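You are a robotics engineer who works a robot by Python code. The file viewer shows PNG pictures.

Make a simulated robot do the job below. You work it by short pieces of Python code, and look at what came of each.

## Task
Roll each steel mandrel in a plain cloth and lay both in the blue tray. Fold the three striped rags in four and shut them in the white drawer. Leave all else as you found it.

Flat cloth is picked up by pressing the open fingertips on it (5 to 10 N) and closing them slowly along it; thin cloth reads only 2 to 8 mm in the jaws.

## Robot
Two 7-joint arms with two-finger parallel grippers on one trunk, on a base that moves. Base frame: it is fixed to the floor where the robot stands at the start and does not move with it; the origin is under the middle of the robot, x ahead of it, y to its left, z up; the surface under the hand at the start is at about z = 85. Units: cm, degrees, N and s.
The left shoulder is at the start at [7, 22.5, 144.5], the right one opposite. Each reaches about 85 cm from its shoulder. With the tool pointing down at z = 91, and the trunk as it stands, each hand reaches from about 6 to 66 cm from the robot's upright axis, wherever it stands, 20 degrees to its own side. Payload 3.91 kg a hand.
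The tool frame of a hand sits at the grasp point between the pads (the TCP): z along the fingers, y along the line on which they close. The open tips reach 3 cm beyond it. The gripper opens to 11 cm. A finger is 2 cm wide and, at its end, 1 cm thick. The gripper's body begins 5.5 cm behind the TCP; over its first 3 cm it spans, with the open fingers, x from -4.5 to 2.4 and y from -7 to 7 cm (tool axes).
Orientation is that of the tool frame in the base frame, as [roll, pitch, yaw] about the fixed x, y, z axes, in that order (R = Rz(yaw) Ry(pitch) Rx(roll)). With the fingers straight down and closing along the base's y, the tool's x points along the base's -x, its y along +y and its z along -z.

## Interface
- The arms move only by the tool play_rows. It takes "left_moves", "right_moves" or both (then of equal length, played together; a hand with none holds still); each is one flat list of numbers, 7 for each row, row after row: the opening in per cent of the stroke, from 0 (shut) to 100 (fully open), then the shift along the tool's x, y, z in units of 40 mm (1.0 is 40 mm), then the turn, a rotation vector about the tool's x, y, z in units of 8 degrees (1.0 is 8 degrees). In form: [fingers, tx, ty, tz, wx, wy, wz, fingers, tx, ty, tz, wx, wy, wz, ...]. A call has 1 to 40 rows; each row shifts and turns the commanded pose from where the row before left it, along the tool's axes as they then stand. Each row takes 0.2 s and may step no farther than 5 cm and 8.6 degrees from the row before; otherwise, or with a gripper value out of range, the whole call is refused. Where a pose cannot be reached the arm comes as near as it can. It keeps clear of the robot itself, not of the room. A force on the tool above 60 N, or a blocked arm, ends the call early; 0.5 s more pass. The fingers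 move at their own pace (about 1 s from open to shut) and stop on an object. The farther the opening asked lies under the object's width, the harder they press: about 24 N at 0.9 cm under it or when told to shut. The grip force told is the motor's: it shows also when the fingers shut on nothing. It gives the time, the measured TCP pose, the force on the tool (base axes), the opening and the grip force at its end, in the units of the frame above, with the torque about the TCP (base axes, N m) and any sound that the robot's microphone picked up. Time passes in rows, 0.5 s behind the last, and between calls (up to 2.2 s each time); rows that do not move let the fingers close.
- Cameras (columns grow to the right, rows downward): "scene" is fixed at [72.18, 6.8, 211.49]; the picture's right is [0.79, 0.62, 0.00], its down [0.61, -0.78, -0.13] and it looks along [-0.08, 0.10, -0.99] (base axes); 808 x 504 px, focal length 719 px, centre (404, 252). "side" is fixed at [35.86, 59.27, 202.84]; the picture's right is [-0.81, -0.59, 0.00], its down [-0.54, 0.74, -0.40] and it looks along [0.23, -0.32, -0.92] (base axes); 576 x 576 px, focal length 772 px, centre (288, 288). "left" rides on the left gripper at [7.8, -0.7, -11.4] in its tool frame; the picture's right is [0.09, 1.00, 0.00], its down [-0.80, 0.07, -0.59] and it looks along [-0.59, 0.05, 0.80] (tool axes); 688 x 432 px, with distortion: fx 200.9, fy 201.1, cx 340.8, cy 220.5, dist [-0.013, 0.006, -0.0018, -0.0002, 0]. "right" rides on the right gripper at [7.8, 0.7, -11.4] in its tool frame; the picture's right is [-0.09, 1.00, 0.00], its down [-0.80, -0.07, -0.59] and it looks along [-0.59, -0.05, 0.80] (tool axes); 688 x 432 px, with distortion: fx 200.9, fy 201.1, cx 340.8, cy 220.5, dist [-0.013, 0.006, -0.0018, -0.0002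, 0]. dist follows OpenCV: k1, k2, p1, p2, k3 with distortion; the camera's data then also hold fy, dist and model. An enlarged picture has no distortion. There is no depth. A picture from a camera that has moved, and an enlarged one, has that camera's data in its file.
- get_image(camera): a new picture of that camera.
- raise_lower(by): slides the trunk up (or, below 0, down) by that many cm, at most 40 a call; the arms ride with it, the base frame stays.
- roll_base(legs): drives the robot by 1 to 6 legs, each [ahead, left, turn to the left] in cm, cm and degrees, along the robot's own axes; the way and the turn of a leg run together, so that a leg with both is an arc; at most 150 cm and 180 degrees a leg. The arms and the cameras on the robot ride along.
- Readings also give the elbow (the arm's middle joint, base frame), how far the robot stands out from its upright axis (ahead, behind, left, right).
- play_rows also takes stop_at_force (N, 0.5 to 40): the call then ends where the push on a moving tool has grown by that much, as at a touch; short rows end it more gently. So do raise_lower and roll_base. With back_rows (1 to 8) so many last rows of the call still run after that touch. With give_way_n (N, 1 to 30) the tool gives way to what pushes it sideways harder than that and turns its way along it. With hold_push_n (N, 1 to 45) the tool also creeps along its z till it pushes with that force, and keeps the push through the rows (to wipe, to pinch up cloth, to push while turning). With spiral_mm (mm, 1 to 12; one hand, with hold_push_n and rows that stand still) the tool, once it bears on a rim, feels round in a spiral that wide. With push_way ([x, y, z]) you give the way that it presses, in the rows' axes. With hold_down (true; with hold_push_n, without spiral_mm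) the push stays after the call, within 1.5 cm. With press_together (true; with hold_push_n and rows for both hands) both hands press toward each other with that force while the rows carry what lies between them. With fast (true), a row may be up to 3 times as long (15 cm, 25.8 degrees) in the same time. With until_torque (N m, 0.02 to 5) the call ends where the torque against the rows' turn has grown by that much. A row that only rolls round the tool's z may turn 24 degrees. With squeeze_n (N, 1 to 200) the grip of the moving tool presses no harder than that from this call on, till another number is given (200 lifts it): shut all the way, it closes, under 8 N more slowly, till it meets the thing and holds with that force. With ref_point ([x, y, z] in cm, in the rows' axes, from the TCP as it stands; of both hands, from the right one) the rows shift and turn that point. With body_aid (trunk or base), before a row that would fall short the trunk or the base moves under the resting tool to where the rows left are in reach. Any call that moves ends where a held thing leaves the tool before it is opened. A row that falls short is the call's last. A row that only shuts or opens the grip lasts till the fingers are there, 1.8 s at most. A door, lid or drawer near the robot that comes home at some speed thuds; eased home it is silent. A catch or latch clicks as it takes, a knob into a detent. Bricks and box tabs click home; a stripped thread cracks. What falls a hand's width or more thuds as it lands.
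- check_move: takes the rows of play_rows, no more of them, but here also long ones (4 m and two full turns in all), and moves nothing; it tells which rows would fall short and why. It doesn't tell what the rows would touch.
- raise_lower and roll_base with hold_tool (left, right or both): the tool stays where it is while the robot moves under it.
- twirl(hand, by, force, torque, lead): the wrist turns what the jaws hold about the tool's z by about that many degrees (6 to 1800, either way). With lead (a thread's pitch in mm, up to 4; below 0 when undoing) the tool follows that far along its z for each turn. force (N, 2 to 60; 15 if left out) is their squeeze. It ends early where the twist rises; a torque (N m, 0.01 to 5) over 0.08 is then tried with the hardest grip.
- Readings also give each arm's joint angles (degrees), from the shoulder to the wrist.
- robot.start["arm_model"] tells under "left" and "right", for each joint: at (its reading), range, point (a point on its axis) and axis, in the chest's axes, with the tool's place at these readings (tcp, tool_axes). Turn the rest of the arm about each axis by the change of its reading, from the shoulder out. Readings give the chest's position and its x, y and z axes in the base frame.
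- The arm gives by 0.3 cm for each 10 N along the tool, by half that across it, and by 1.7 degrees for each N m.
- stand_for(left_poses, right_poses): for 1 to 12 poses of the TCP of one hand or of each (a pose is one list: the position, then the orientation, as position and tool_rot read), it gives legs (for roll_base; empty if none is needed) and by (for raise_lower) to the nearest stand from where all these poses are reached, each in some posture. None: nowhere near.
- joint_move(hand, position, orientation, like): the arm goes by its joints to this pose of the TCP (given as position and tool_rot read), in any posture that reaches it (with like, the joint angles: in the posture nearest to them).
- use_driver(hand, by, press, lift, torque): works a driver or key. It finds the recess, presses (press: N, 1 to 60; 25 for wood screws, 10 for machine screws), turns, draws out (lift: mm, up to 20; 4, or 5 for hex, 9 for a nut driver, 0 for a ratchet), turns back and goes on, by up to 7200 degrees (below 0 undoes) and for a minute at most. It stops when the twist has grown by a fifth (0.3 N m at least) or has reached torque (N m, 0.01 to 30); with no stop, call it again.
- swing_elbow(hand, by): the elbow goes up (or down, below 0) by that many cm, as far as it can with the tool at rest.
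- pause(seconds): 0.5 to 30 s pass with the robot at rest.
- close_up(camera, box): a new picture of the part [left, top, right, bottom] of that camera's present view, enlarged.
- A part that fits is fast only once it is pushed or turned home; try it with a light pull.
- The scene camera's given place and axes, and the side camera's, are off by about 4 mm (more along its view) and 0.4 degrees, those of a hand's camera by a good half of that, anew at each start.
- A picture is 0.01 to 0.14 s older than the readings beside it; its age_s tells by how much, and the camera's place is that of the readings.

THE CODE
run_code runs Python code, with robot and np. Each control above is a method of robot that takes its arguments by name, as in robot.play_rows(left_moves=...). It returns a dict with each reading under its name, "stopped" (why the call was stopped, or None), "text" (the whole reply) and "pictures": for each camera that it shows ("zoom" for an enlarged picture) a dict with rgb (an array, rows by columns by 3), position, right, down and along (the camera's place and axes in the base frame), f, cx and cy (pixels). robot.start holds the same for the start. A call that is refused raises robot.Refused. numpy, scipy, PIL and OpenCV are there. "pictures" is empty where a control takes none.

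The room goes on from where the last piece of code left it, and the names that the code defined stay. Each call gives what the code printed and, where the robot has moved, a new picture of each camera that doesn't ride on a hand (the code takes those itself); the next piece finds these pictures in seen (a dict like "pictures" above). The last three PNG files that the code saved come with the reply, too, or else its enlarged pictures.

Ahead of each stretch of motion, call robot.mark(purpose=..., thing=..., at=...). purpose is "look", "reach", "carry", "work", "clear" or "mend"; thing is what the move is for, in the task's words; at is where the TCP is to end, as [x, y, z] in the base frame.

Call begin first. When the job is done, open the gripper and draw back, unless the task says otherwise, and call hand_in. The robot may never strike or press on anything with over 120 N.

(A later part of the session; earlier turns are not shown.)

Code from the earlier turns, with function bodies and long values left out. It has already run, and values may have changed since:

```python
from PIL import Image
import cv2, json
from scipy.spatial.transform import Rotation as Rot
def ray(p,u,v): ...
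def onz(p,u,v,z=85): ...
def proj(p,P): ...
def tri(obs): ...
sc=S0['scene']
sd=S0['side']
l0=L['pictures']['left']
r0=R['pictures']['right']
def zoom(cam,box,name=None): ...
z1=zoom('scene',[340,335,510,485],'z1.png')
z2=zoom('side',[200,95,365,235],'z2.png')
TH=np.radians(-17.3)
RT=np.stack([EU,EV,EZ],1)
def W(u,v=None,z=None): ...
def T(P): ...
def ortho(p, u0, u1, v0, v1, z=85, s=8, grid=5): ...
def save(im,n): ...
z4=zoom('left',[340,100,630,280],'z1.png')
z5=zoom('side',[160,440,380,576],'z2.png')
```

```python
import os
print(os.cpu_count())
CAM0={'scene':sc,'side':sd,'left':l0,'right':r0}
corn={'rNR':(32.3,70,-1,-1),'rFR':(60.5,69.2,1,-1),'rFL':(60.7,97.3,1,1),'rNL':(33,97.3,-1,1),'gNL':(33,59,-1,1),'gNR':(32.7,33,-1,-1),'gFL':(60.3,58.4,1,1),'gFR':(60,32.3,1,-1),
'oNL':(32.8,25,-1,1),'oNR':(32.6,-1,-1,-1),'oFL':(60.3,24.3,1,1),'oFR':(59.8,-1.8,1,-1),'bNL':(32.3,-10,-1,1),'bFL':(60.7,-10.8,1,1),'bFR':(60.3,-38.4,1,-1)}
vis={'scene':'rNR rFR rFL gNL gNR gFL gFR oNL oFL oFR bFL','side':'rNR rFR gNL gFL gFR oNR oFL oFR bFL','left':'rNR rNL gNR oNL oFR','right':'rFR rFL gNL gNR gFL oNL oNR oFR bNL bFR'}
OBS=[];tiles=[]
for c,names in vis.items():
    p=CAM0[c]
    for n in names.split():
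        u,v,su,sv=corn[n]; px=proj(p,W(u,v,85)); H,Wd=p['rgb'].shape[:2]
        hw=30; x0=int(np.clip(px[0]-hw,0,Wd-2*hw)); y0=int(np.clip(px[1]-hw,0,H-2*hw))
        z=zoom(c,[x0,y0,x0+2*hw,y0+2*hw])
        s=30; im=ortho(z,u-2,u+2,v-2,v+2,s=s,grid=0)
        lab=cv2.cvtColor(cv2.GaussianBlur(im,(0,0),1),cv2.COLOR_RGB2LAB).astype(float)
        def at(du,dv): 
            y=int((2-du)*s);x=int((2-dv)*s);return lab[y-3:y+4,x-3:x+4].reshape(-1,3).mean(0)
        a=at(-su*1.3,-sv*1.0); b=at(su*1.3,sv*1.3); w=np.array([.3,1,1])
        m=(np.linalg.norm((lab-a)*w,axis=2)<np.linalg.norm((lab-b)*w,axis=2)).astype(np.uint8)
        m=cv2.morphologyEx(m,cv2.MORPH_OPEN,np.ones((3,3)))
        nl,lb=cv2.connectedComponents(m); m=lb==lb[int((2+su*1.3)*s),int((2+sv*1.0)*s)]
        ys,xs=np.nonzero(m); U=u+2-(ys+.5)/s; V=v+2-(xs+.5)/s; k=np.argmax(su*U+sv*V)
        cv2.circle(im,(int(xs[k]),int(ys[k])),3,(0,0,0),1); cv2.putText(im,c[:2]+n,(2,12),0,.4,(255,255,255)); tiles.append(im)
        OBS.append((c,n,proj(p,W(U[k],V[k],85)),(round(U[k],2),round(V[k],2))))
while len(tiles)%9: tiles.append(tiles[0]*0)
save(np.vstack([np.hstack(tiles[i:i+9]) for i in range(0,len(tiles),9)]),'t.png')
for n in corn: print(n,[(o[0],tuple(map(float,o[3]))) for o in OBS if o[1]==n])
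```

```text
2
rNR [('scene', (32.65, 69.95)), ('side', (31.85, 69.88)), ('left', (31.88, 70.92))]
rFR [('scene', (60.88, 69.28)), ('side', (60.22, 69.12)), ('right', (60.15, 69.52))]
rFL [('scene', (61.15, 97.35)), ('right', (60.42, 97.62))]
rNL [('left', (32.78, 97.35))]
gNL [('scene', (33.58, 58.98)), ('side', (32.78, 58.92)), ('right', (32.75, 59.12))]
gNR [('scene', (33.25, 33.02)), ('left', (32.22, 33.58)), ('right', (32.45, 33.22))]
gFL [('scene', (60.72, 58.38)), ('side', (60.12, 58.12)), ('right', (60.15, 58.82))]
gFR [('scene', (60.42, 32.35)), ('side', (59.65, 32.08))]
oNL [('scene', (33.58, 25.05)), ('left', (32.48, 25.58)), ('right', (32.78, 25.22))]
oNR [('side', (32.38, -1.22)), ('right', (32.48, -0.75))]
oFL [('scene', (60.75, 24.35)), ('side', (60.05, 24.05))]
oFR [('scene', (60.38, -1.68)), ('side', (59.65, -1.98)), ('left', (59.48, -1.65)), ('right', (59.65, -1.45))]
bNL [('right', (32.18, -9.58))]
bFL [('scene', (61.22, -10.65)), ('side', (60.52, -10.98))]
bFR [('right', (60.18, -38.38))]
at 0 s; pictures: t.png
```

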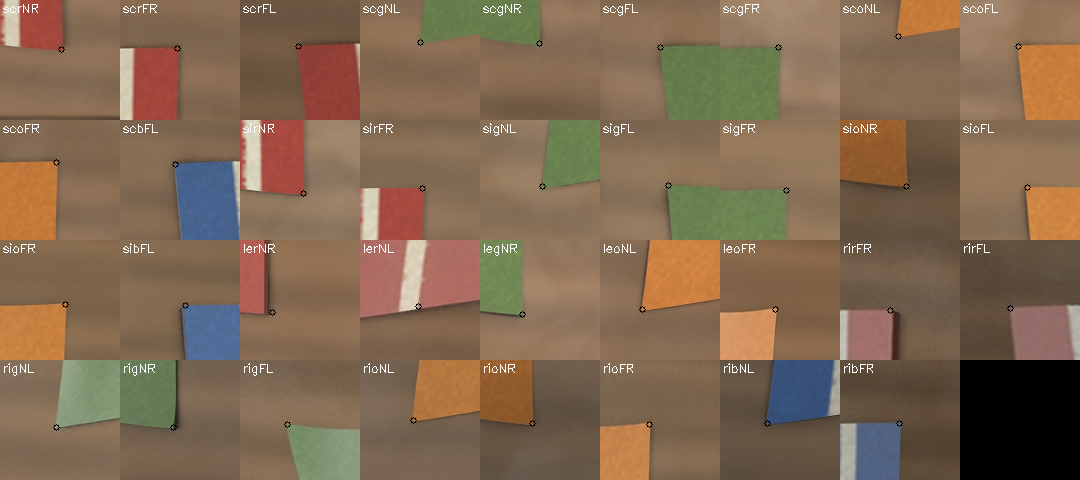

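```python
from scipy.optimize import least_squares
OB=[o for o in OBS if (o[0],o[1]) not in (('left','rNL'),('left','rNR'))]
names=sorted({o[1] for o in OB}); cams=['scene','side','left','right']
def corr(p,x):
    Rm=np.stack([p['right'],p['down'],p['along']],1); R2=Rm@Rot.from_rotvec(np.radians(x[3:6])).as_matrix()
    q=dict(p); q['position']=p['position']+Rm@x[:3]; q['right'],q['down'],q['along']=R2.T; return q
def res(x):
    r=[];h=x[24]
    for i,c in enumerate(cams):
        k=1 if i<2 else .6
        r+=list(x[6*i:6*i+3]/(np.array([.25,.25,.5])*k))+list(x[6*i+3:6*i+6]/(.25*k))
    r.append((h-85.15)/.3)
    for c,n,px,_ in OB:
        i=cams.index(c);j=names.index(n); P=W(x[25+2*j],x[26+2*j],h)
        r+=list((proj(corr(CAM0[c],x[6*i:6*i+6]),P)-px)/.35)
    return np.array(r)
x0=np.r_[np.zeros(24),85.1,np.ravel([corn[n][:2] for n in names])]
so=least_squares(res,x0,loss='soft_l1'); x=so.x
CAL={c:x[6*i:6*i+6] for i,c in enumerate(cams)}
print({c:v.round(2) for c,v in CAL.items()},x[24]); print(np.abs(so.fun[25:]).max()*.35)
CORN={n:x[25+2*j:27+2*j].round(2) for j,n in enumerate(names)}; print(CORN)
def fix(p,c): return corr(p,CAL[c])
def zoom(cam,box,name=None):
    r=robot.close_up(camera=cam,box=[int(b) for b in box]); p=fix(r['pictures']['zoom'],cam)
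    if name: Image.fromarray(p['rgb']).save(name)
    return p
def pic(cam): return fix(robot.get_image(camera=cam)['pictures'][cam],cam)
Z1=fix(z1,'scene');Z2=fix(z2,'side');Z4=fix(z4,'left');Z5=fix(z5,'side'); SC=fix(sc,'scene');SD=fix(sd,'side');L0=fix(l0,'left');R0=fix(r0,'right')
for n,a,b in [('near L',(513,81),(163,447)),('near R',(191,306),(487,238)),('far L',(597,201),(78,341)),('far R',(273,430),(399,141))]:
    X,e=tri([(Z1,*a),(Z2,*b)]); print(n,T(X).round(2),np.round(e,2))
X,e=tri([(Z4,260,163),(Z5,232,489)]);print('handle root R',T(X).round(2),e)
X,e=tri([(Z4,297,125),(Z5,260,549)]);print('handle bend R',T(X).round(2),e)
X,e=tri([(Z4,43,57),(Z5,498,274)]);print('drawer corner',T(X).round(2),e)
for n,a,b in [('tray NR',(490,291),(214,272)),('tray FR',(566,394),(143,180)),('tray NL',(656,176),(20,398))]:
    X,e=tri([(SC,*a),(SD,*b)]); print(n,T(X).round(2),np.round(e,2))
print('column foot',[T(onz(SC,*q,z=z)).round(1) for z in (15,25) for q in [(178,167),(137,214)]])
```

```text
{'scene': array([-0.04, -0.05, -0.13,  0.37, -0.09,  0.12]), 'side': array([-0.16,  0.06, -0.18, -0.14, -0.07,  0.02]), 'left': array([-0.36, -0.02,  0.11,  0.05,  0.19, -0.12]), 'right': array([ 0.1 ,  0.  , -0.18,  0.14, -0.02,  0.11])} 85.07107264488305
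0.4340900301446595
{'bFL': array([ 60.3 , -10.38]), 'bFR': array([ 59.88, -38.32]), 'bNL': array([31.96, -9.52]), 'gFL': array([59.93, 58.67]), 'gFR': array([59.52, 32.61]), 'gNL': array([32.66, 59.4 ]), 'gNR': array([32.31, 33.37]), 'oFL': array([59.88, 24.6 ]), 'oFR': array([59.45, -1.43]), 'oNL': array([32.63, 25.39]), 'oNR': array([32.26, -0.67]), 'rFL': array([60.4 , 97.75]), 'rFR': array([60.09, 69.62]), 'rNR': array([31.74, 70.39])}
near L [72.73 34.75 86.96] [0.02 0.02]
near R [72.58 14.89 87.48] [0.11 0.11]
far L [80.02 34.76 87.25] [0. 0.]
far R [79.91 14.88 87.48] [0.09 0.09]
handle root R [29.56 65.77 76.03] [0.05827294988021332, 0.058272949880225036]
handle bend R [25.82 66.41 75.97] [0.05757576220349359, 0.05757576220349117]
drawer corner [29.67 45.01 75.49] [0.41398100624619777, 0.4139810062461842]
tray NR [66.31 45.98 87.61] [0.09 0.09]
tray FR [87.63 46.18 88.51] [0.19 0.19]
tray NL [66.41 81.82 87.9 ] [0.08 0.08]
column foot [array([-12.1,   4.8,  15. ]), array([ -7.2, -11.7,  15. ]), array([-8.1,  6. , 25. ]), array([-3.4, -9.7, 25. ])]
at 0 s; pictures: none, as the robot has not moved
```

```python
from scipy.spatial.transform import Slerp
RTr=Rot.from_matrix(RT)
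ST=dict(robot.start); GR={'left':11.0,'right':11.0}; LOG=[]
def upd(r):
    global ST
    ST={**ST,**{k:v for k,v in r.items() if k!='pictures'}}; LOG.append({k:v for k,v in r.items() if k!='pictures'}); return r
def pose(h): return T(ST[h+'_position']), RTr.inv()*Rot.from_euler('xyz',ST[h+'_tool_rot'],degrees=True)
def ori(xdeg,lean_u=0,lean_v=0):
    # tool down, tool x at xdeg from +u; lean_u>0: the wrist leans toward +u; lean_v>0: toward +v
    a=np.radians(xdeg); x=np.array([np.cos(a),np.sin(a),0]); z=np.array([0,0,-1.]); R=Rot.from_matrix(np.stack([x,np.cross(z,x),z],1))
    return Rot.from_rotvec([0,np.radians(lean_u),0])*Rot.from_rotvec([-np.radians(lean_v),0,0])*R
def wp(p=None,R=None,g=None,v=3.6,w=7.0,n=None): return dict(p=None if p is None else np.array(p,float),R=R,g=g,v=v,w=w,n=n)
def plan(paths,smooth=1.6,start=None,maxrows=40):
    hs=list(paths); K=len(paths[hs[0]]); D={}
    for h in hs:
        p,R=(start[h] if start else pose(h)); P=[p];Q=[R];G=[GR[h]]
        for w in paths[h]:
            P.append(P[-1] if w['p'] is None else w['p']); Q.append(Q[-1] if w['R'] is None else w['R']); G.append(G[-1] if w['g'] is None else w['g'])
        D[h]=(np.array(P),Q,np.array(G,float))
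    dt=[]
    for k in range(K):
        d=1e-3
        for h in hs:
            P,Q,G=D[h];w=paths[h][k]
            d=max(d,np.linalg.norm(P[k+1]-P[k])/w['v'],np.degrees((Q[k].inv()*Q[k+1]).magnitude())/w['w'],w['n'] or 0)
        dt.append(d)
    t=np.r_[0,np.cumsum(dt)]; N=int(np.ceil(t[-1]+smooth-1e-6)); t=t*(N-smooth)/t[-1]
    out={}
    for h in hs:
        P,Q,G=D[h]; sl=Slerp(t,Rot.concatenate(Q)); seq=[]
        for i in range(1,N+1):
            ts=np.clip(i-np.linspace(0,smooth,9),0,t[-1])
            p=np.array([np.interp(ts,t,P[:,j]).mean() for j in range(3)]); R=sl(ts).mean()
            seq.append((p,R,float(np.interp(min(i,t[-1]),t,G))))
        out[h]=seq
    return out
def torows(seq,p,R):
    rows=[]
    for q,Q,g in seq:
        rows+=[float(np.clip(g/11*100,0,100))]+list(R.inv().apply(q-p)/4)+list(np.degrees((R.inv()*Q).as_rotvec())/8); p,R=q,Q
    return [float(x) for x in rows]
def show(r=None,hs=('left','right')):
    if r is not None and r.get('stopped'): print('STOPPED:',r['stopped'])
    for h in hs:
        p,R=pose(h); M=R.as_matrix()
        print(h,'p',p.round(2),'x',M[:,0].round(2),'z',M[:,2].round(2),'F',T(ST[h+'_ft_force']).round(1),'w',ST[h+'_gripper_width'],'gf',ST[h+'_finger_force'],'q',np.round(ST[h+'_joint angles']).astype(int).tolist(),'el',T(ST[h+'_elbow']).round(0))
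    if r is not None:
        for k in r:
            if k not in robot.start: print('  ',k,r[k])
def play(seqs,start=None,**kw):
    N=len(next(iter(seqs.values()))); r=None; st={h:(start[h] if start else pose(h)) for h in seqs}
    for i in range(0,N,40):
        a={h+'_moves':torows(s[i:i+40],*st[h]) for h,s in seqs.items()}
        r=upd(robot.play_rows(**a,**kw))
        for h,s in seqs.items(): GR[h]=s[i:i+40][-1][2]; st[h]=s[i:i+40][-1][:2]
        if r['stopped']: break
    return r
def check(seqs):
    a={}
    for h,s in seqs.items():
        k=int(np.ceil(len(s)/40)); s2=s[::-1][::k][::-1]; a[h+'_moves']=torows(s2,*pose(h))
    return robot.check_move(**a)
def mark(purpose,thing,at): robot.mark(purpose=purpose,thing=thing,at=[float(x) for x in W(at)])
def base():
    x,y,hd=ST['robot x, y, heading']; b=T([x,y,0]); return np.array([b[0],b[1],hd-np.degrees(TH)])
AM=robot.start['arm_model']
def fk(h,q):
    m=AM[h]; R=np.eye(3); t=np.zeros(3); pts=[];axs=[]
    for i in range(7):
        a=np.array(m['axis'][i]);a=a/np.linalg.norm(a);p=np.array(m['point'][i]); pts.append(R@p+t); axs.append(R@a)
        Ri=cv2.Rodrigues(a*np.radians(q[i]-m['at'][i]))[0]; t=t+R@(p-Ri@p); R=R@Ri
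    return R@np.array(m['tcp'])+t,R@np.array(m['tool_axes']).T,np.array(pts),np.array(axs)
def ik(h,p,R,q0,b,chz,iters=120,mid=0.15):
    # b: base (u,v,heading); p,R in table axes
    Rb=Rot.from_euler('z',b[2],degrees=True); pc=Rb.inv().apply(np.array(p)-[b[0],b[1],chz])-[.4,0,0]; Rc=(Rb.inv()*R).as_matrix()
    rg=np.array(AM[h]['range']); q=np.array(q0,float)
    for it in range(iters):
        x,M,pts,axs=fk(h,q); e=np.r_[pc-x,20*cv2.Rodrigues(Rc@M.T)[0].ravel()]
        J=np.vstack([np.cross(axs,x-pts).T,20*axs.T]); Ji=J.T@np.linalg.inv(J@J.T+.5*np.eye(6))
        c=(q-rg.mean(1))/(rg[:,1]-rg[:,0])*2; dq=Ji@e-(np.eye(7)-Ji@J)@(c**3)*(mid if it<iters-15 else 0)
        q=np.clip(q+np.degrees(dq*min(1,.25/max(1e-9,np.abs(dq).max()))),rg[:,0],rg[:,1])
    return q,np.linalg.norm(e),Rb.apply(pts[3]+[.4,0,0])+[b[0],b[1],chz],np.minimum(q-rg[:,0],rg[:,1]-q).min()
for b,chz in [((10,20,0),144.5),((10,20,0),134.5),((12,20,0),134.5),((10,20,0),128)]:
    print(b,chz)
    for h,p,R in [('right',(72.6,24.8,89),ori(270)),('left',(72.6,24.8,89),ori(90)),('left',(80,24.8,89),ori(90)),('right',(41,12,88.5),ori(270)),('right',(35,5,88),ori(270)),('left',(35,19,88),ori(90)),('right',(44,5,88),ori(270,40)),('left',(44,19,88),ori(90,40)),('right',(44,5,88),ori(270,-30)),('left',(44,19,88),ori(90,-30))]:
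        q,e,el,mg=ik(h,p,R,AM[h]['at'],b,chz); print('  ',h,p,q.round().astype(int),round(e,2),el.round(),round(mg))
print(check(plan({'right':[wp((55,-10,100),ori(270))]}))['text'])
```

```text
(10, 20, 0) 144.5
   right (72.6, 24.8, 89) [ 54 -23 -15   2   0 -58 -64] 5.94 [ 38.   9. 127.] 0
   left (72.6, 24.8, 89) [  64  -17 -147    4   -5   59  101] 20.5 [ 44.  35. 133.] 0
   left (80, 24.8, 89) [  72  -10 -147   16    0   53  104] 21.87 [ 42.  34. 131.] 0
   right (41, 12, 88.5) [ -9  13 -29  96 -40 -79 -20] 0.0 [ 14.  -9. 115.] 36
   right (35, 5, 88) [-11  33 -35 104 -54 -65   5] 0.0 [ 14. -18. 119.] 30
   left (35, 19, 88) [ 18  16 -70  88 -66 -65  42] 0.0 [ 27.  49. 117.] 18
   right (44, 5, 88) [   7   -6   -3   65   -6 -112  -78] 0.0 [ 23.   1. 115.] 3
   left (44, 19, 88) [  61  -21 -147   30  -55   59   64] 2.81 [ 40.  31. 130.] 0
   right (44, 5, 88) [  0  43 -66 103  20 -51 -34] 0.0 [ 18. -22. 121.] 41
   left (44, 19, 88) [ 30  21 -99  90   9 -69   0] 0.0 [ 31.  51. 120.] 44
(10, 20, 0) 134.5
   right (72.6, 24.8, 89) [ 63 -23 -12   2   0 -67 -64] 1.5 [ 41.   9. 120.] 0
   left (72.6, 24.8, 89) [  75  -17 -147   16  -44   48   63] 5.23 [ 44.  33. 126.] 0
   left (80, 24.8, 89) [  80  -11 -147   18    0   61  104] 20.99 [ 44.  33. 125.] 0
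   right (41, 12, 88.5) [-16  10 -31 115   4 -96 -61] 0.0 [ 11.  -7. 105.] 19
   right (35, 5, 88) [-35  12 -16 126  -9 -90 -61] 0.0 [  2.  -8. 109.] 18
   left (35, 19, 88) [  65   10 -109  106  -74  -30   96] 0.0 [ 44.  46. 121.] 10
   right (44, 5, 88) [   3   -5   -8   86    3 -115  -83] 7.25 [ 21.   0. 105.] 0
   left (44, 19, 88) [  75   -6 -124   57  -73   40   62] 0.0 [ 45.  37. 126.] 11
   right (44, 5, 88) [  5  54 -66 122  13 -65 -26] 0.0 [ 19. -26. 115.] 22
   left (44, 19, 88) [ 33  26 -87 108 -30 -81  27] 0.0 [ 32.  54. 111.] 34
(12, 20, 0) 134.5
   right (72.6, 24.8, 89) [ 54 -21 -17  16  -8 -74 -55] 0.0 [ 43.   9. 120.] 2
   left (72.6, 24.8, 89) [  77  -12 -135   24  -57   31   51] 0.0 [ 47.  35. 127.] 11
   left (80, 24.8, 89) [  73  -17 -147    4   -4   68  101] 19.56 [ 47.  35. 128.] 0
   right (41, 12, 88.5) [-19  13 -33 118   4 -96 -59] 0.0 [ 11.  -8. 106.] 19
   right (35, 5, 88) [-39  14 -16 128 -14 -88 -55] 0.0 [  2.  -9. 110.] 16
   left (35, 19, 88) [  64    9 -110  108  -75  -32   99] 0.0 [ 46.  45. 121.] 9
   right (44, 5, 88) [   0   -4   -9   90    3 -115  -83] 7.42 [ 21.  -0. 105.] 0
   left (44, 19, 88) [  74   -3 -120   63  -73   35   65] 0.0 [ 47.  39. 125.] 11
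   right (44, 5, 88) [  2  54 -70 124  25 -64 -35] 0.0 [ 20. -26. 115.] 20
   left (44, 19, 88) [ 33  26 -90 109 -31 -83  31] 0.0 [ 34.  54. 111.] 32
(10, 20, 0) 128
   right (72.6, 24.8, 89) [ 58 -20 -15  23 -18 -82 -47] 0.0 [ 42.   8. 115.] 3
   left (72.6, 24.8, 89) [  85  -11 -136   28  -60   36   51] 0.0 [ 46.  35. 124.] 11
   left (80, 24.8, 89) [  78  -17 -147    2   -4   75  101] 18.37 [ 46.  35. 123.] 0
   right (41, 12, 88.5) [ -10   15  -38  124   19 -108  -67] 0.0 [14. -9. 99.] 7
   right (35, 5, 88) [ -27   26  -31  136   28 -101  -78] 0.0 [  6. -15. 103.] 8
   left (35, 19, 88) [  82    6 -113  116  -72  -17  109] 0.0 [ 47.  44. 123.] 12
   right (44, 5, 88) [   5   -5   -8   97    3 -115  -82] 13.22 [22.  0. 98.] 0
   left (44, 19, 88) [  85   -1 -122   72  -71   44   70] 0.0 [ 47.  40. 125.] 13
   right (44, 5, 88) [ 10  57 -56 133 -29 -71  10] 0.0 [ 21. -27. 111.] 11
   left (44, 19, 88) [  80    0 -117  112  -82  -46  118] 0.0 [ 46.  41. 122.] 2
right hand would fall short: row 1, 2, 3, 4, 5, 6, 7, 8, 9, 10, 11, 12 (row 1: the arm would meet the robot's body; short by 0.7 cm and 2.0 degrees; another posture of the arm reaches the last pose; with body_aid the robot looks for a place from which the rows are in reach)
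at 0 s; pictures: scene, side
```

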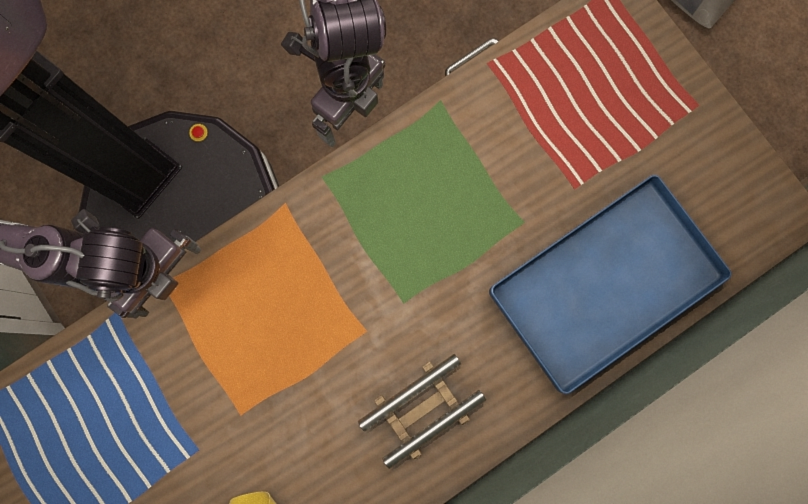

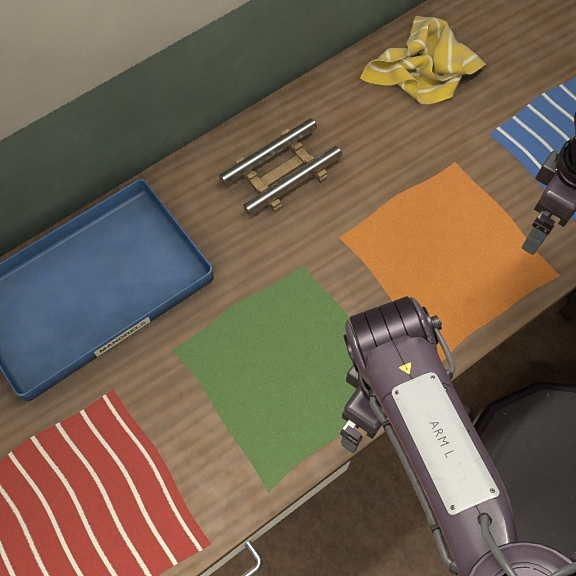

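```python
def chestz(): return ST['chest position'][2]
def emul(items):
    # items: {hand:[(p,R,b,chz),...]} poses as they would be from stand b; tested from the present stand
    b0=base(); R0_=Rot.from_euler('z',b0[2],degrees=True); a={}
    for h,it in items.items():
        seq=[]
        for p,R,b,chz in it:
            Rb=Rot.from_euler('z',b[2],degrees=True); D=R0_*Rb.inv()
            seq.append((D.apply(np.array(p,float)-[b[0],b[1],chz])+[b0[0],b0[1],chestz()],D*R,GR[h]))
        a[h+'_moves']=torows(seq,*pose(h))
    try: return robot.check_move(**a)['text']
    except robot.Refused as e: return 'REFUSED '+str(e)
B1=(19,24,0); B2=(8,12,0)
for cz in (144.5,138,132):
    print(cz)
    print(emul({'right':[((62,10,100),ori(200),B1,cz),((72.6,24.8,96),ori(270),B1,cz),((72.6,24.8,89.3),ori(270),B1,cz),((72.6,24.8,96),ori(270),B1,cz),((41,12,96),ori(270),B2,cz),((41,12,88.5),ori(270),B2,cz)]}))
    print(emul({'left':[((80,24.8,96),ori(90,-10,10),B1,cz),((80,24.8,89.3),ori(90,-10,10),B1,cz),((80,24.8,96),ori(90,-10,10),B1,cz),((41,46,96),ori(90,0,10),B2,cz),((41,46,88.5),ori(90,0,10),B2,cz)]}))
r=robot.stand_for(left_poses=[list(W(80,24.8,89.3))+list((RTr*ori(90)).as_euler('xyz',degrees=True))],right_poses=[list(W(72.6,24.8,89.3))+list((RTr*ori(270)).as_euler('xyz',degrees=True))]); print(r['text'])
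```

```text
144.5
right hand would fall short: row 1, 2, 3, 4, 5, 6 (row 1: the arm would meet the robot's body; short by 11.0 cm and 19.0 degrees; another posture of the arm reaches the last pose; with body_aid the robot looks for a place from which the rows are in reach)
every row is in reach
138
right hand would fall short: row 1, 2, 3, 4, 5, 6 (row 1: the arm would meet the robot's body; short by 9.4 cm and 20.0 degrees; another posture of the arm reaches the last pose; with body_aid the robot looks for a place from which the rows are in reach)
every row is in reach
132
right hand would fall short: row 1, 2, 3, 4, 5, 6 (row 1: the arm would meet the robot's body; short by 11.3 cm and 19.0 degrees; another posture of the arm reaches the last pose; with body_aid the robot looks for a place from which the rows are in reach)
every row is in reach
legs: [[30.0, 0.0, 0.0]]
by: -30.0
at 0 s; pictures: scene, side
```

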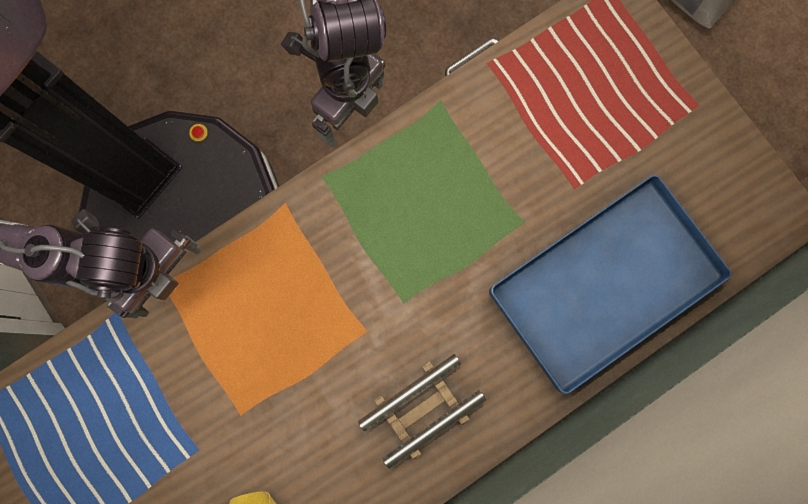

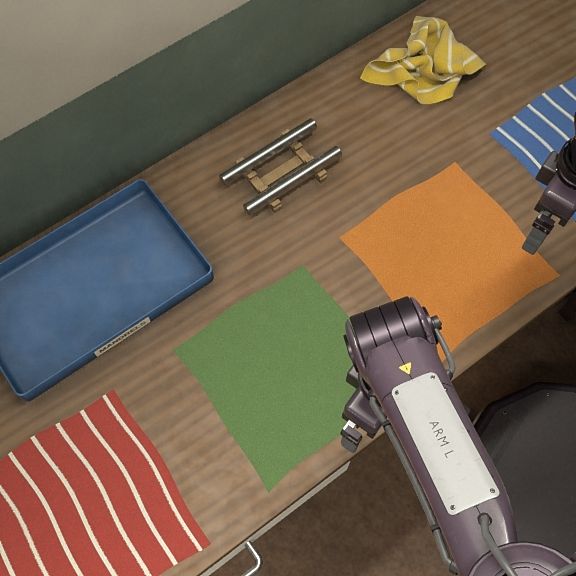

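```python
def fam(h,p,R,b,chz,step=10):
    # analytic family over the elbow's swivel (numeric polish), returns [(q,elbow,margin)]
    Rb=Rot.from_euler('z',b[2],degrees=True); pc=Rb.inv().apply(np.array(p,float)-[b[0],b[1],chz])-[.4,0,0]; Rc=(Rb.inv()*R).as_matrix()
    rg=np.array(AM[h]['range']); out=[]; idx=[0,1,3,4,5,6]
    q=np.array([10,15,-30,80,-20,-70,0.])
    for j3 in np.arange(-20,-146,-step):
        best=None
        for q0 in (q,np.array([30,20,j3,80,-50,-40,40.]),np.array([50,10,j3,60,-40,20,40.])):
            qq=q0.copy(); qq[2]=j3
            for it in range(30):
                x,M,pts,axs=fk(h,qq); e=np.r_[pc-x,20*cv2.Rodrigues(Rc@M.T)[0].ravel()]
                if np.linalg.norm(e)<.02: break
                J=np.vstack([np.cross(axs,x-pts).T,20*axs.T])[:,idx]; dq=J.T@np.linalg.solve(J@J.T+.3*np.eye(6),e)
                qq[idx]+=np.degrees(dq*min(1,.4/np.abs(dq).max())); qq[3]=max(qq[3],-5); qq[4]=np.clip(qq[4],-89,89)
            if np.linalg.norm(e)<.05:
                qq[6]=(qq[6]+180)%360-180
                best=(qq,Rb.apply(pts[3]+[.4,0,0])+[b[0],b[1],chz],np.minimum(qq-rg[:,0],rg[:,1]-qq).min()); q=qq; break
        if best: out.append(best)
    return out
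def pf(h,p,R,b,chz,step=20):
    print(h,p,b,chz)
    for q,el,m in fam(h,p,R,b,chz,step): print('    ',q.round().astype(int),el.round(),round(m))
cz=136
pf('right',(72.6,24.8,89.3),ori(270,0,-10),(20,28,0),cz)
pf('left',(80,24.8,89.3),ori(90,-10,10),(20,28,0),cz)
pf('left',(80,24.8,89.3),ori(90,-10,10),(22,24,0),cz)
pf('right',(72.6,24.8,89.3),ori(270,0,-10),(22,24,0),cz)
for R_,p in [(ori(270),(35,5,88)),(ori(270,40),(44,5,88)),(ori(270,-30),(40,5,88))]:
    pf('right',p,R_,(6,12,0),cz)
```

```text
right (72.6, 24.8, 89.3) (20, 28, 0) 136
     [ 35  -1 -20  55 -76 -69   3] [ 46.   6. 112.] 8
     [ 43   6 -40  53 -78 -51  16] [ 48.   3. 115.] 6
     [ 51  11 -60  55 -75 -33  27] [ 51.   1. 118.] 9
     [ 61  13 -80  58 -70 -17  36] [ 53.   0. 122.] 14
     [  71   13 -100   61  -61   -3   47] [ 55.   0. 126.] 23
     [  81   10 -120   65  -49   10   60] [ 56.   2. 130.] 27
     [  90    3 -140   69  -32   19   76] [ 57.   5. 135.] 7
left (80, 24.8, 89.3) (20, 28, 0) 136
     [ 35 -11 -20  48 -26 -69 -43] [ 46.  44. 113.] 12
     [ 48  -5 -40  37 -51 -52  -7] [ 50.  47. 117.] 18
     [ 57  -3 -60  33 -57 -35  10] [ 52.  47. 121.] 20
     [ 63  -4 -80  32 -58 -19  24] [ 54.  46. 123.] 19
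     [  70   -4 -100   35  -55   -3   38] [ 55.  46. 125.] 19
     [  76   -6 -120   40  -46   10   55] [ 56.  46. 128.] 17
     [  83   -9 -140   46  -33   20   73] [ 56.  44. 131.] 7
left (80, 24.8, 89.3) (22, 24, 0) 136
     [ 31  -4 -20  57 -42 -70 -29] [ 46.  44. 112.] 19
     [ 43   4 -40  51 -59 -53   0] [ 51.  47. 115.] 25
     [ 52   7 -60  49 -62 -37  16] [ 53.  48. 119.] 22
     [ 61   9 -80  50 -60 -21  29] [ 55.  49. 122.] 24
     [  70    8 -100   53  -54   -8   42] [ 57.  48. 126.] 30
     [  79    5 -120   56  -44    5   57] [ 58.  47. 130.] 27
     [  88   -1 -140   60  -30   14   74] [ 59.  44. 133.] 7
right (72.6, 24.8, 89.3) (22, 24, 0) 136
     [ 31  -5 -20  57 -73 -74   2] [ 46.   5. 111.] 11
     [ 40   2 -40  55 -77 -55  19] [ 50.   1. 114.] 7
     [ 50   7 -60  56 -75 -37  30] [ 53.  -1. 117.] 9
     [ 59   9 -80  59 -70 -20  41] [ 55.  -2. 121.] 14
     [  70    9 -100   62  -61   -5   52] [ 57.  -1. 126.] 23
     [  81    6 -120   66  -49    8   65] [ 58.   0. 130.] 27
     [  91   -2 -140   70  -32   18   81] [ 59.   3. 135.] 7
right (35, 5, 88) (6, 12, 0) 136
     [ 40  29 -80 106 -85 -45  70] [ 31. -24. 116.] -1
     [  57   28 -100  108  -73  -35   77] [ 36. -23. 121.] 11
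     [  74   22 -120  110  -60  -25   85] [ 40. -20. 127.] 24
     [  91    7 -140  112  -42  -15   97] [ 43. -13. 135.] 7
right (44, 5, 88) (6, 12, 0) 136
     [  70   -1 -120   44  -84   36   42] [ 41.  -8. 125.] 0
     [  80   -3 -140   57  -61   52   61] [ 42.  -8. 129.] 7
right (40, 5, 88) (6, 12, 0) 136
     [ -41  -29  -20  113   36  -36 -134] [ -3.   5. 115.] -6
     [ -26    4  -40  112   51  -50 -105] [  1. -12. 108.] 27
     [ -8  24 -60 111  53 -62 -79] [ 10. -21. 108.] 31
     [ 12  37 -80 113  38 -71 -44] [ 19. -27. 111.] 31
     [  44   38 -100  114  -26  -72   32] [ 30. -28. 118.] 30
     [  66   24 -120  112  -52  -64   78] [ 38. -21. 124.] 27
     [  84    4 -140  112  -52  -52  106] [ 43. -11. 131.] 7
at 0 s; pictures: none, as the robot has not moved
```

```python
def leg(b0,b1):
    th=np.radians(b1[2]-b0[2]); d=Rot.from_euler('z',-b0[2],degrees=True).apply([b1[0]-b0[0],b1[1]-b0[1],0])[:2]
    if abs(th)>1e-4:
        V=np.array([[np.sin(th),-(1-np.cos(th))],[1-np.cos(th),np.sin(th)]])/th; d=np.linalg.solve(V,d)
    return [float(d[0]),float(d[1]),float(np.degrees(th))]
def drive(*bs,**kw):
    b=base(); legs=[]
    for b1 in bs: legs.append(leg(b,b1)); b=b1
    r=upd(robot.roll_base(legs=legs,**kw)); print('base',base().round(2),'stands out',r['stands out'],r['stopped']); return r
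pf('right',(72.6,24.8,89.3),ori(270,0,-10),(22,25,0),144.5)
pf('left',(80,24.8,89.3),ori(90,-10,10),(22,25,0),144.5)
mark('reach','steel mandrel',(72.6,24.8,98))
r=drive((22,25,0)); show(r)
```

```text
right (72.6, 24.8, 89.3) (22, 25, 0) 144.5
     [ 24  -6 -20  52 -37 -69 -34] [ 43.   6. 118.] 17
     [ 36   1 -40  44 -56 -52  -4] [ 48.   3. 121.] 24
     [ 45   3 -60  41 -60 -35  12] [ 51.   2. 124.] 24
     [ 52   4 -80  42 -59 -20  26] [ 53.   2. 127.] 25
     [  60    3 -100   45  -54   -5   40] [ 55.   3. 129.] 26
     [  68    1 -120   49  -45    7   55] [ 56.   4. 132.] 24
     [  75   -4 -140   53  -31   17   73] [ 57.   6. 136.] 7
left (80, 24.8, 89.3) (22, 25, 0) 144.5
     [ 32  -9 -20  39 -17 -58 -54] [ 46.  42. 121.] 14
     [ 42  -4 -40  31 -37 -46 -22] [ 50.  44. 123.] 19
     [ 50  -4 -60  26 -45 -31  -3] [ 52.  44. 126.] 19
     [ 55  -5 -80  23 -48 -16  13] [ 54.  43. 128.] 18
     [  60   -6 -100   25  -46   -3   29] [ 54.  42. 129.] 17
     [  64   -7 -120   30  -40    8   47] [ 55.  42. 131.] 16
     [  70   -9 -140   35  -29   17   66] [ 56.  42. 133.] 7
base [21.99 24.57 -0.1 ] stands out [48.0, 26.0, 56.0, 29.0] None
left p [ 63.37  56.06 104.17] x [-1.  0. -0.] z [ 0. -0. -1.] F [0.4 0.3 0.4] w 10.99 gf 0.0 q [74, 65, -97, 103, -70, -12, 127] el [ 43.  73. 140.]
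right p [ 58.29  17.78 106.07] x [-1.  0.  0.] z [-0. -0. -1.] F [ 2.1 -0.6 -0.8] w 10.99 gf 0.1 q [-6, 0, -25, 116, -8, -110, 32] el [ 27.   3. 114.]
at 2 s; pictures: scene, side
```

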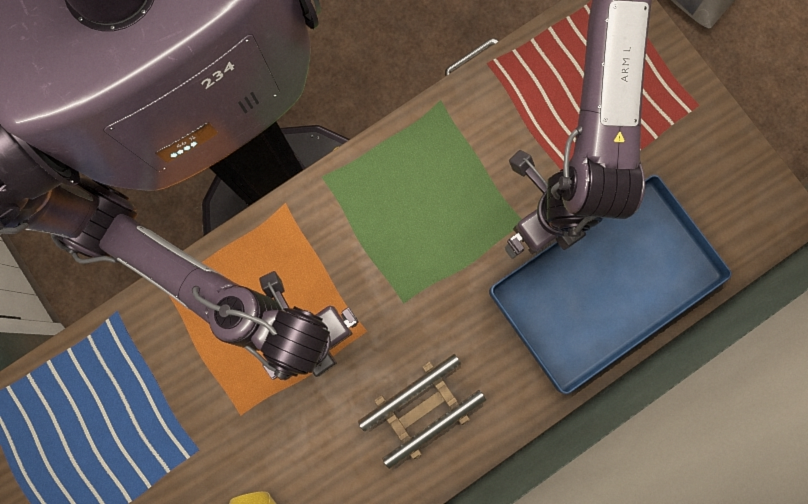

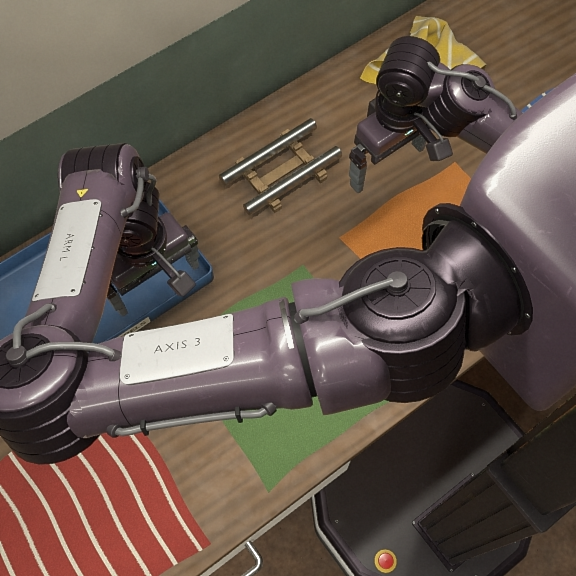

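```python
def jmove(h,p,R,like=None):
    kw={} if like is None else {'like':[float(x) for x in like]}
    return upd(robot.joint_move(hand=h,position=[float(x) for x in W(p)],orientation=[float(x) for x in (RTr*R).as_euler('xyz',degrees=True)],**kw))
F=fam('right',(72.65,24.8,99),ori(270),base(),chestz())
for q,el,m in F: print(q.round(),el.round(),round(m))
q=max(F,key=lambda f:f[2])[0]
mark('reach','steel mandrel',(72.65,24.8,99))
r=jmove('right',(72.65,24.8,99),ori(270),q); show(r,['right'])
p=pic('right'); im=p['rgb'].copy()
im=cv2.resize(im,None,fx=2,fy=2,interpolation=cv2.INTER_CUBIC)
def draw(im,p,pts,k=1,col=(0,255,0)):
    for P in pts:
        a=proj(p,W(P))*k+(k-1)/2; cv2.drawMarker(im,(int(round(a[0])),int(round(a[1]))),col,cv2.MARKER_CROSS,10,1)
    return im
draw(im,p,[(72.65+d,v,87.3) for d in(-1.1,0,1.1) for v in(14.8,24.8,34.8)]+[(79.95+d,v,87.3) for d in(-1.1,0,1.1) for v in(14.8,24.8,34.8)],2); save(im,'r.png')
```

```text
[ 22. -10. -20.  69. -30. -94. -38.] [ 42.   8. 118.] 13
[ 21. -11. -30.  70.  21. -94. -80.] [ 41.   8. 118.] 12
[ 44.  -3. -40.  49. -84. -65.  26.] [ 51.   5. 124.] 0
[ 48.  -1. -50.  49. -84. -55.  31.] [ 52.   4. 126.] 0
[ 53.   1. -60.  50. -83. -45.  36.] [ 53.   3. 127.] 1
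[ 57.   2. -70.  51. -81. -36.  40.] [ 55.   3. 129.] 3
[ 62.   3. -80.  53. -78. -27.  44.] [ 56.   2. 131.] 6
[ 67.   3. -90.  54. -75. -18.  49.] [ 57.   2. 133.] 9
[  72.    2. -100.   56.  -71.   -9.   54.] [ 57.   3. 135.] 13
[  77.    1. -110.   59.  -66.   -1.   60.] [ 58.   3. 137.] 18
[  82.   -1. -120.   61.  -60.    7.   66.] [ 58.   4. 139.] 22
[  87.   -4. -130.   64.  -52.   14.   73.] [ 59.   5. 142.] 17
[  92.   -8. -140.   66.  -43.   20.   82.] [ 59.   7. 144.] 7
right p [72.64 24.79 99.02] x [-0. -1. -0.] z [ 0.  0. -1.] F [ 2.2 -1.1  0.4] w 10.99 gf 0.0 q [81, 1, -117, 63, -62, 4, 65] el [ 58.   3. 139.]
at 7 s; pictures: scene, side, r.png
```

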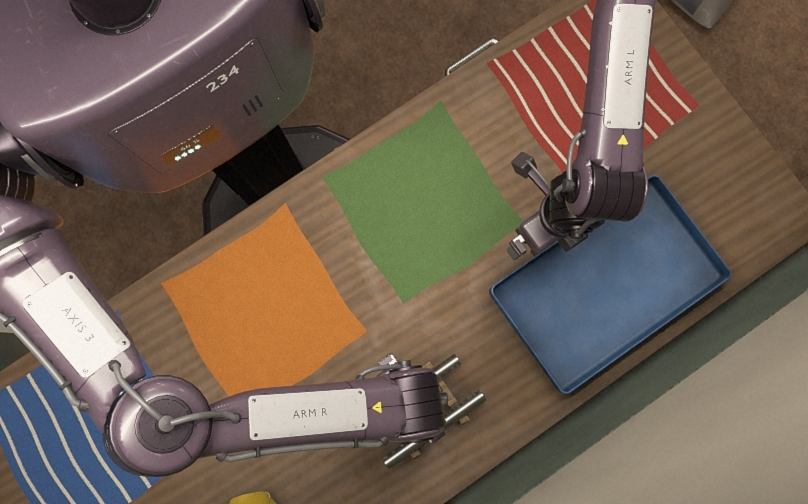

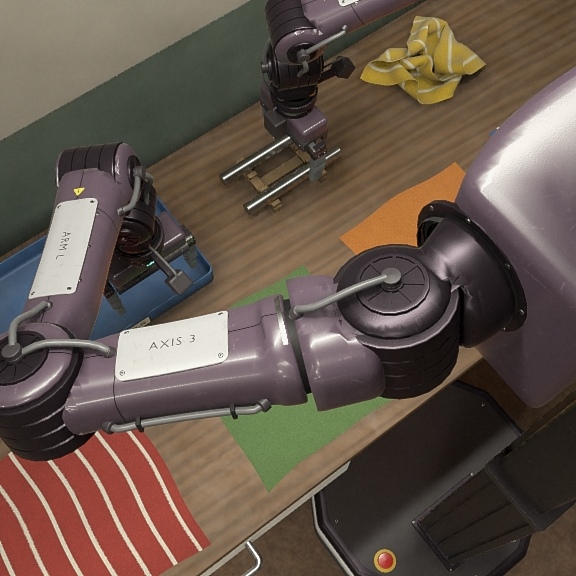

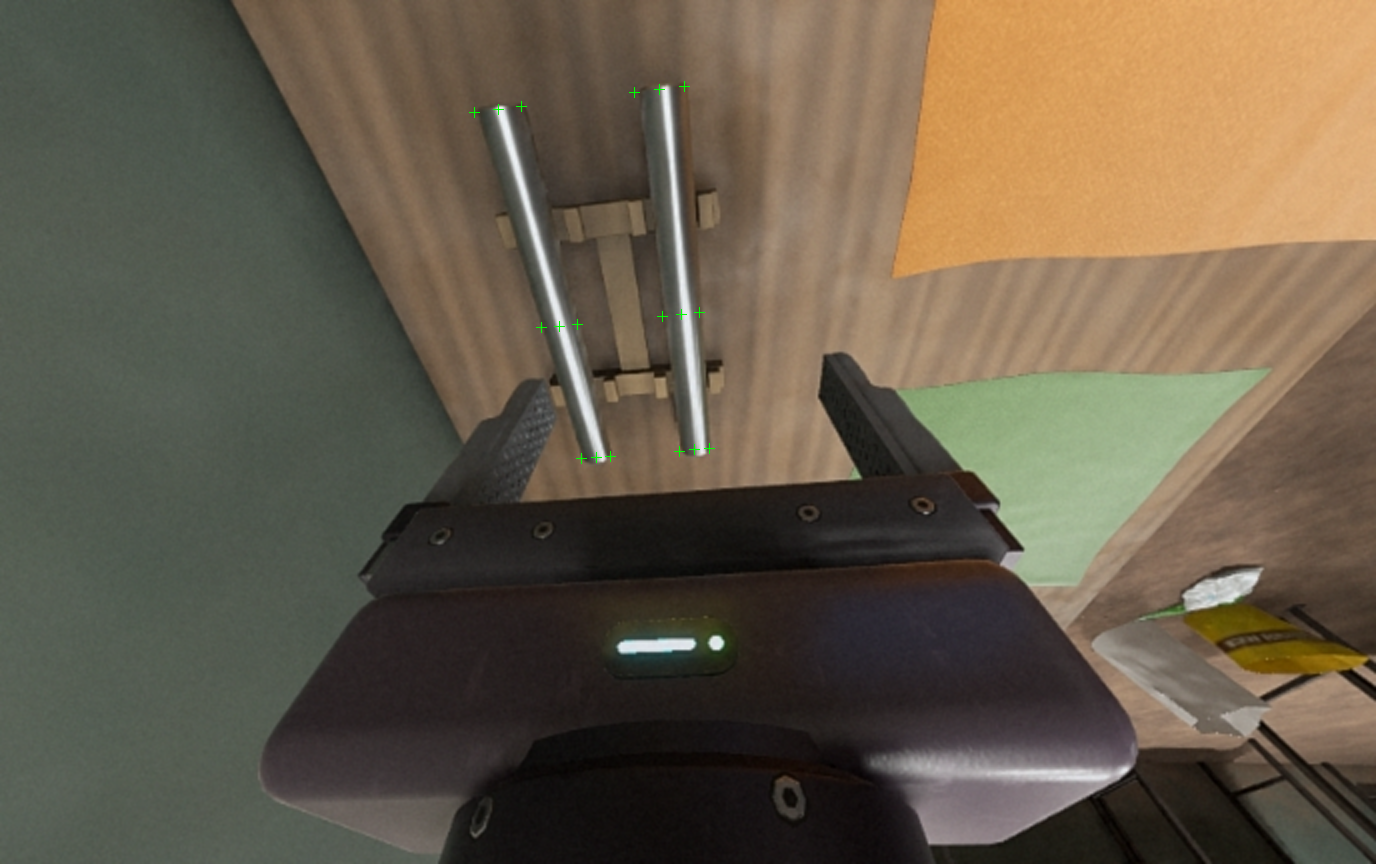

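```python
mark('reach','steel mandrel',(72.5,25,89.55))
s=plan({'right':[wp((72.5,25,96),g=4.6,n=3),wp((72.5,25,89.55),v=1.5)]})
print(check(s)['text'])
r=play(s); show(r,['right'])
def grip(d,n=1,**kw):
    a={h+'_moves':[g/11*100,0,0,0,0,0,0]*n for h,g in d.items()}; GR.update(d); return upd(robot.play_rows(**a,**kw))
r=grip({'right':0}); show(r,['right'])
save(cv2.resize(pic('right')['rgb'],None,fx=2,fy=2,interpolation=cv2.INTER_CUBIC),'r.png')
```

```text
every row is in reach
right p [72.54 25.06 89.54] x [-0. -1.  0.] z [-0.01 -0.   -1.  ] F [ 1.  -2.   1.3] w 4.55 gf 0.0 q [68, -8, -123, 41, -54, 6, 57] el [ 56.   8. 132.]
   right joints allow a turn about the tool's z of [210.0, -250.0]
right p [72.54 24.94 89.5 ] x [-0. -1. -0.] z [-0.  0. -1.] F [ 1.5 -3.5  1.2] w 2.15 gf 24.2 q [68, -7, -122, 42, -54, 6, 57] el [ 56.   8. 133.]
   left_mean force [0.72, 1.05, 1.5]
   right_mean force [0.06, -2.71, 1.5]
   right joints allow a turn about the tool's z of [210.0, -250.0]
at 10 s; pictures: scene, side, r.png
```

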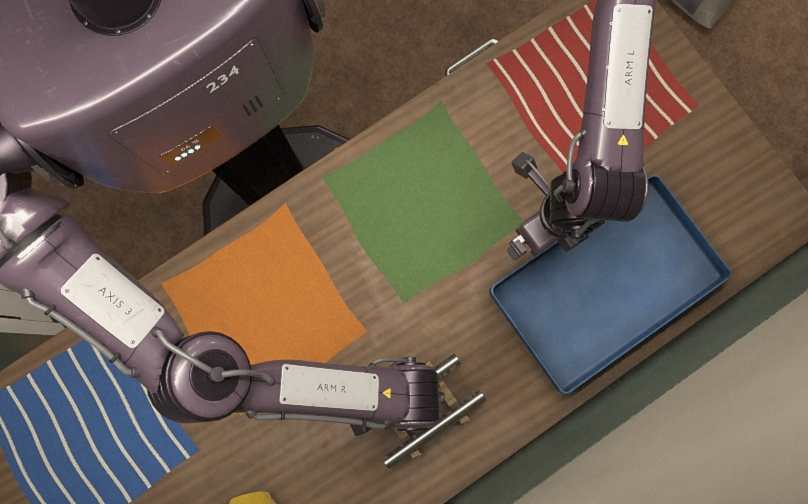

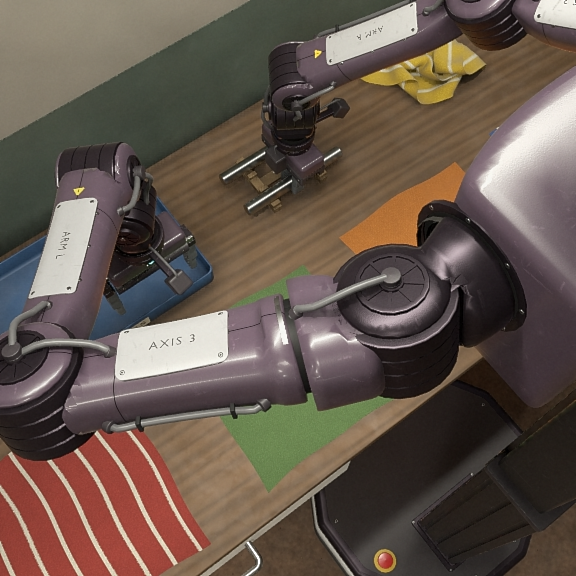

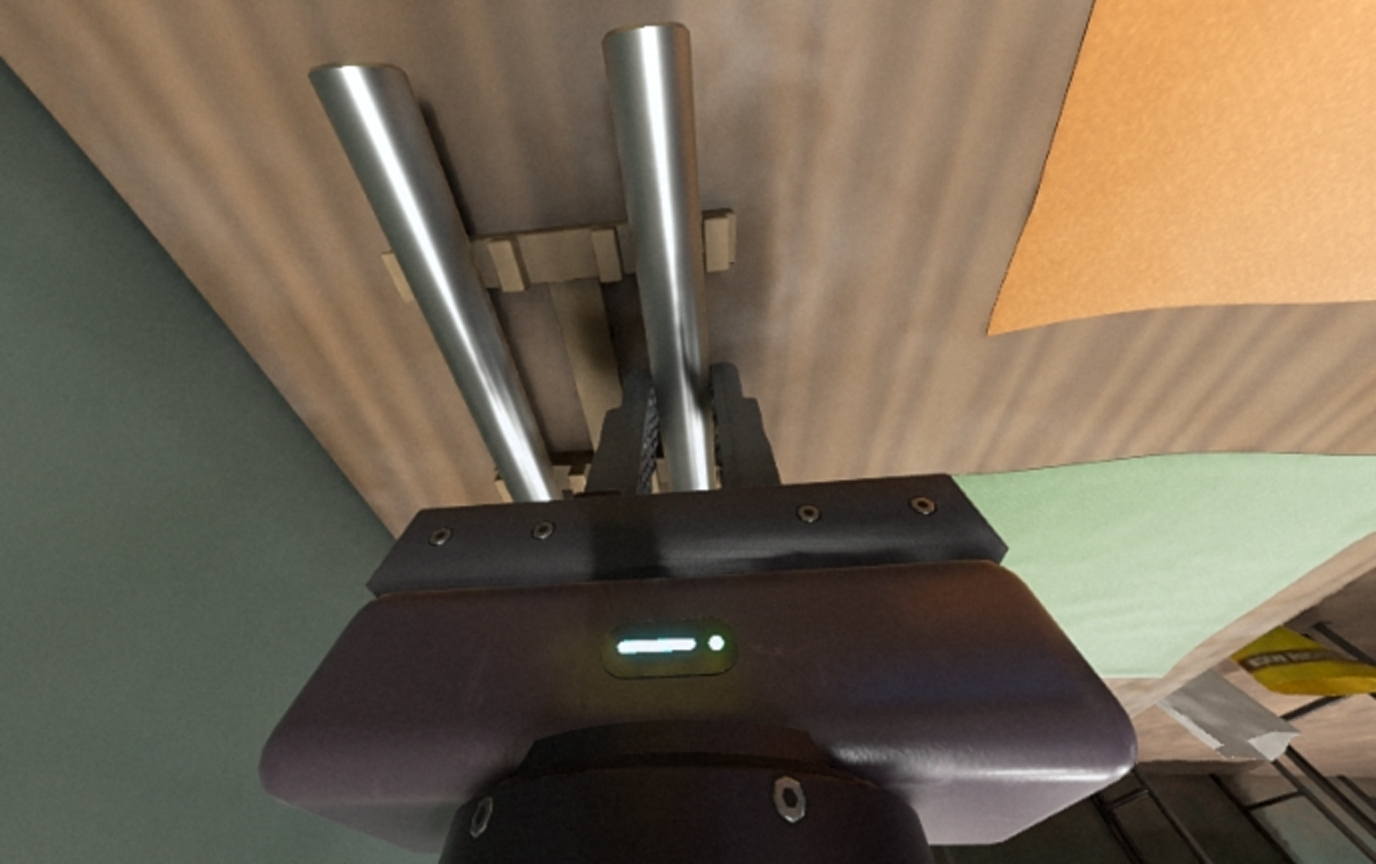

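```python
RL=ori(90,-15,0); zL=RL.as_matrix()[:,2]; cM=np.array([79.8,25.0,87.2]); gL=cM-2.3*zL
for q,el,m in fam('left',gL,RL,base(),chestz(),20): print(q.round(),el.round(),round(m))
s=plan({'right':[wp((72.5,25,94),v=2),wp((60,15,97)),wp((56,13,97))],
        'left':[wp((65,54,103),ori(168,-1),g=10),wp((73,39,100),ori(120,-10),g=7),wp(gL-7*zL,RL,g=4.6)]})
t=check(s)['text']; print(t,len(s['left']))
if t.startswith('every'):
    mark('carry','steel mandrel',(56,13,97))
    r=play(s); show(r)
    p=pic('left'); im=cv2.resize(p['rgb'],None,fx=2,fy=2,interpolation=cv2.INTER_CUBIC)
    draw(im,p,[(79.8+d,v,87.2) for d in(-1.1,0,1.1) for v in(15,25,35)],2); save(im,'l.png')
```

```text
[ 27. -16. -20.  43.  21. -58. -84.] [ 43.  38. 120.] 7
[ 33.  -4. -40.  44. -18. -59. -35.] [ 46.  43. 121.] 19
[ 45.  -1. -60.  37. -38. -47.  -3.] [ 50.  44. 124.] 22
[ 53.  -2. -80.  33. -46. -33.  17.] [ 53.  43. 127.] 21
[  59.   -5. -100.   31.  -48.  -19.   33.] [ 54.  42. 129.] 18
[  65.   -8. -120.   33.  -45.   -5.   50.] [ 55.  41. 131.] 15
[  70.  -12. -140.   37.  -38.    6.   68.] [ 56.  39. 133.] 7
every row is in reach 16
left p [77.23 24.97 96.17] x [-0.    1.    0.01] z [ 0.26  0.01 -0.97] F [-0.3 -0.3  1.9] w 4.52 gf 0.1 q [74, 3, -111, 60, -55, -17, 57] el [ 57.  47. 135.]
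right p [55.99 13.02 97.11] x [-0.   -1.   -0.01] z [-0.    0.01 -1.  ] F [-0.3  0.  -5.6] w 2.15 gf 24.0 q [80, 30, -122, 109, -56, -19, 75] el [ 55. -11. 139.]
   left joints allow a turn about the tool's z of [250.0, -240.0]
   right joints allow a turn about the tool's z of [110.0, -260.0]
at 15 s; pictures: scene, side, l.png
```

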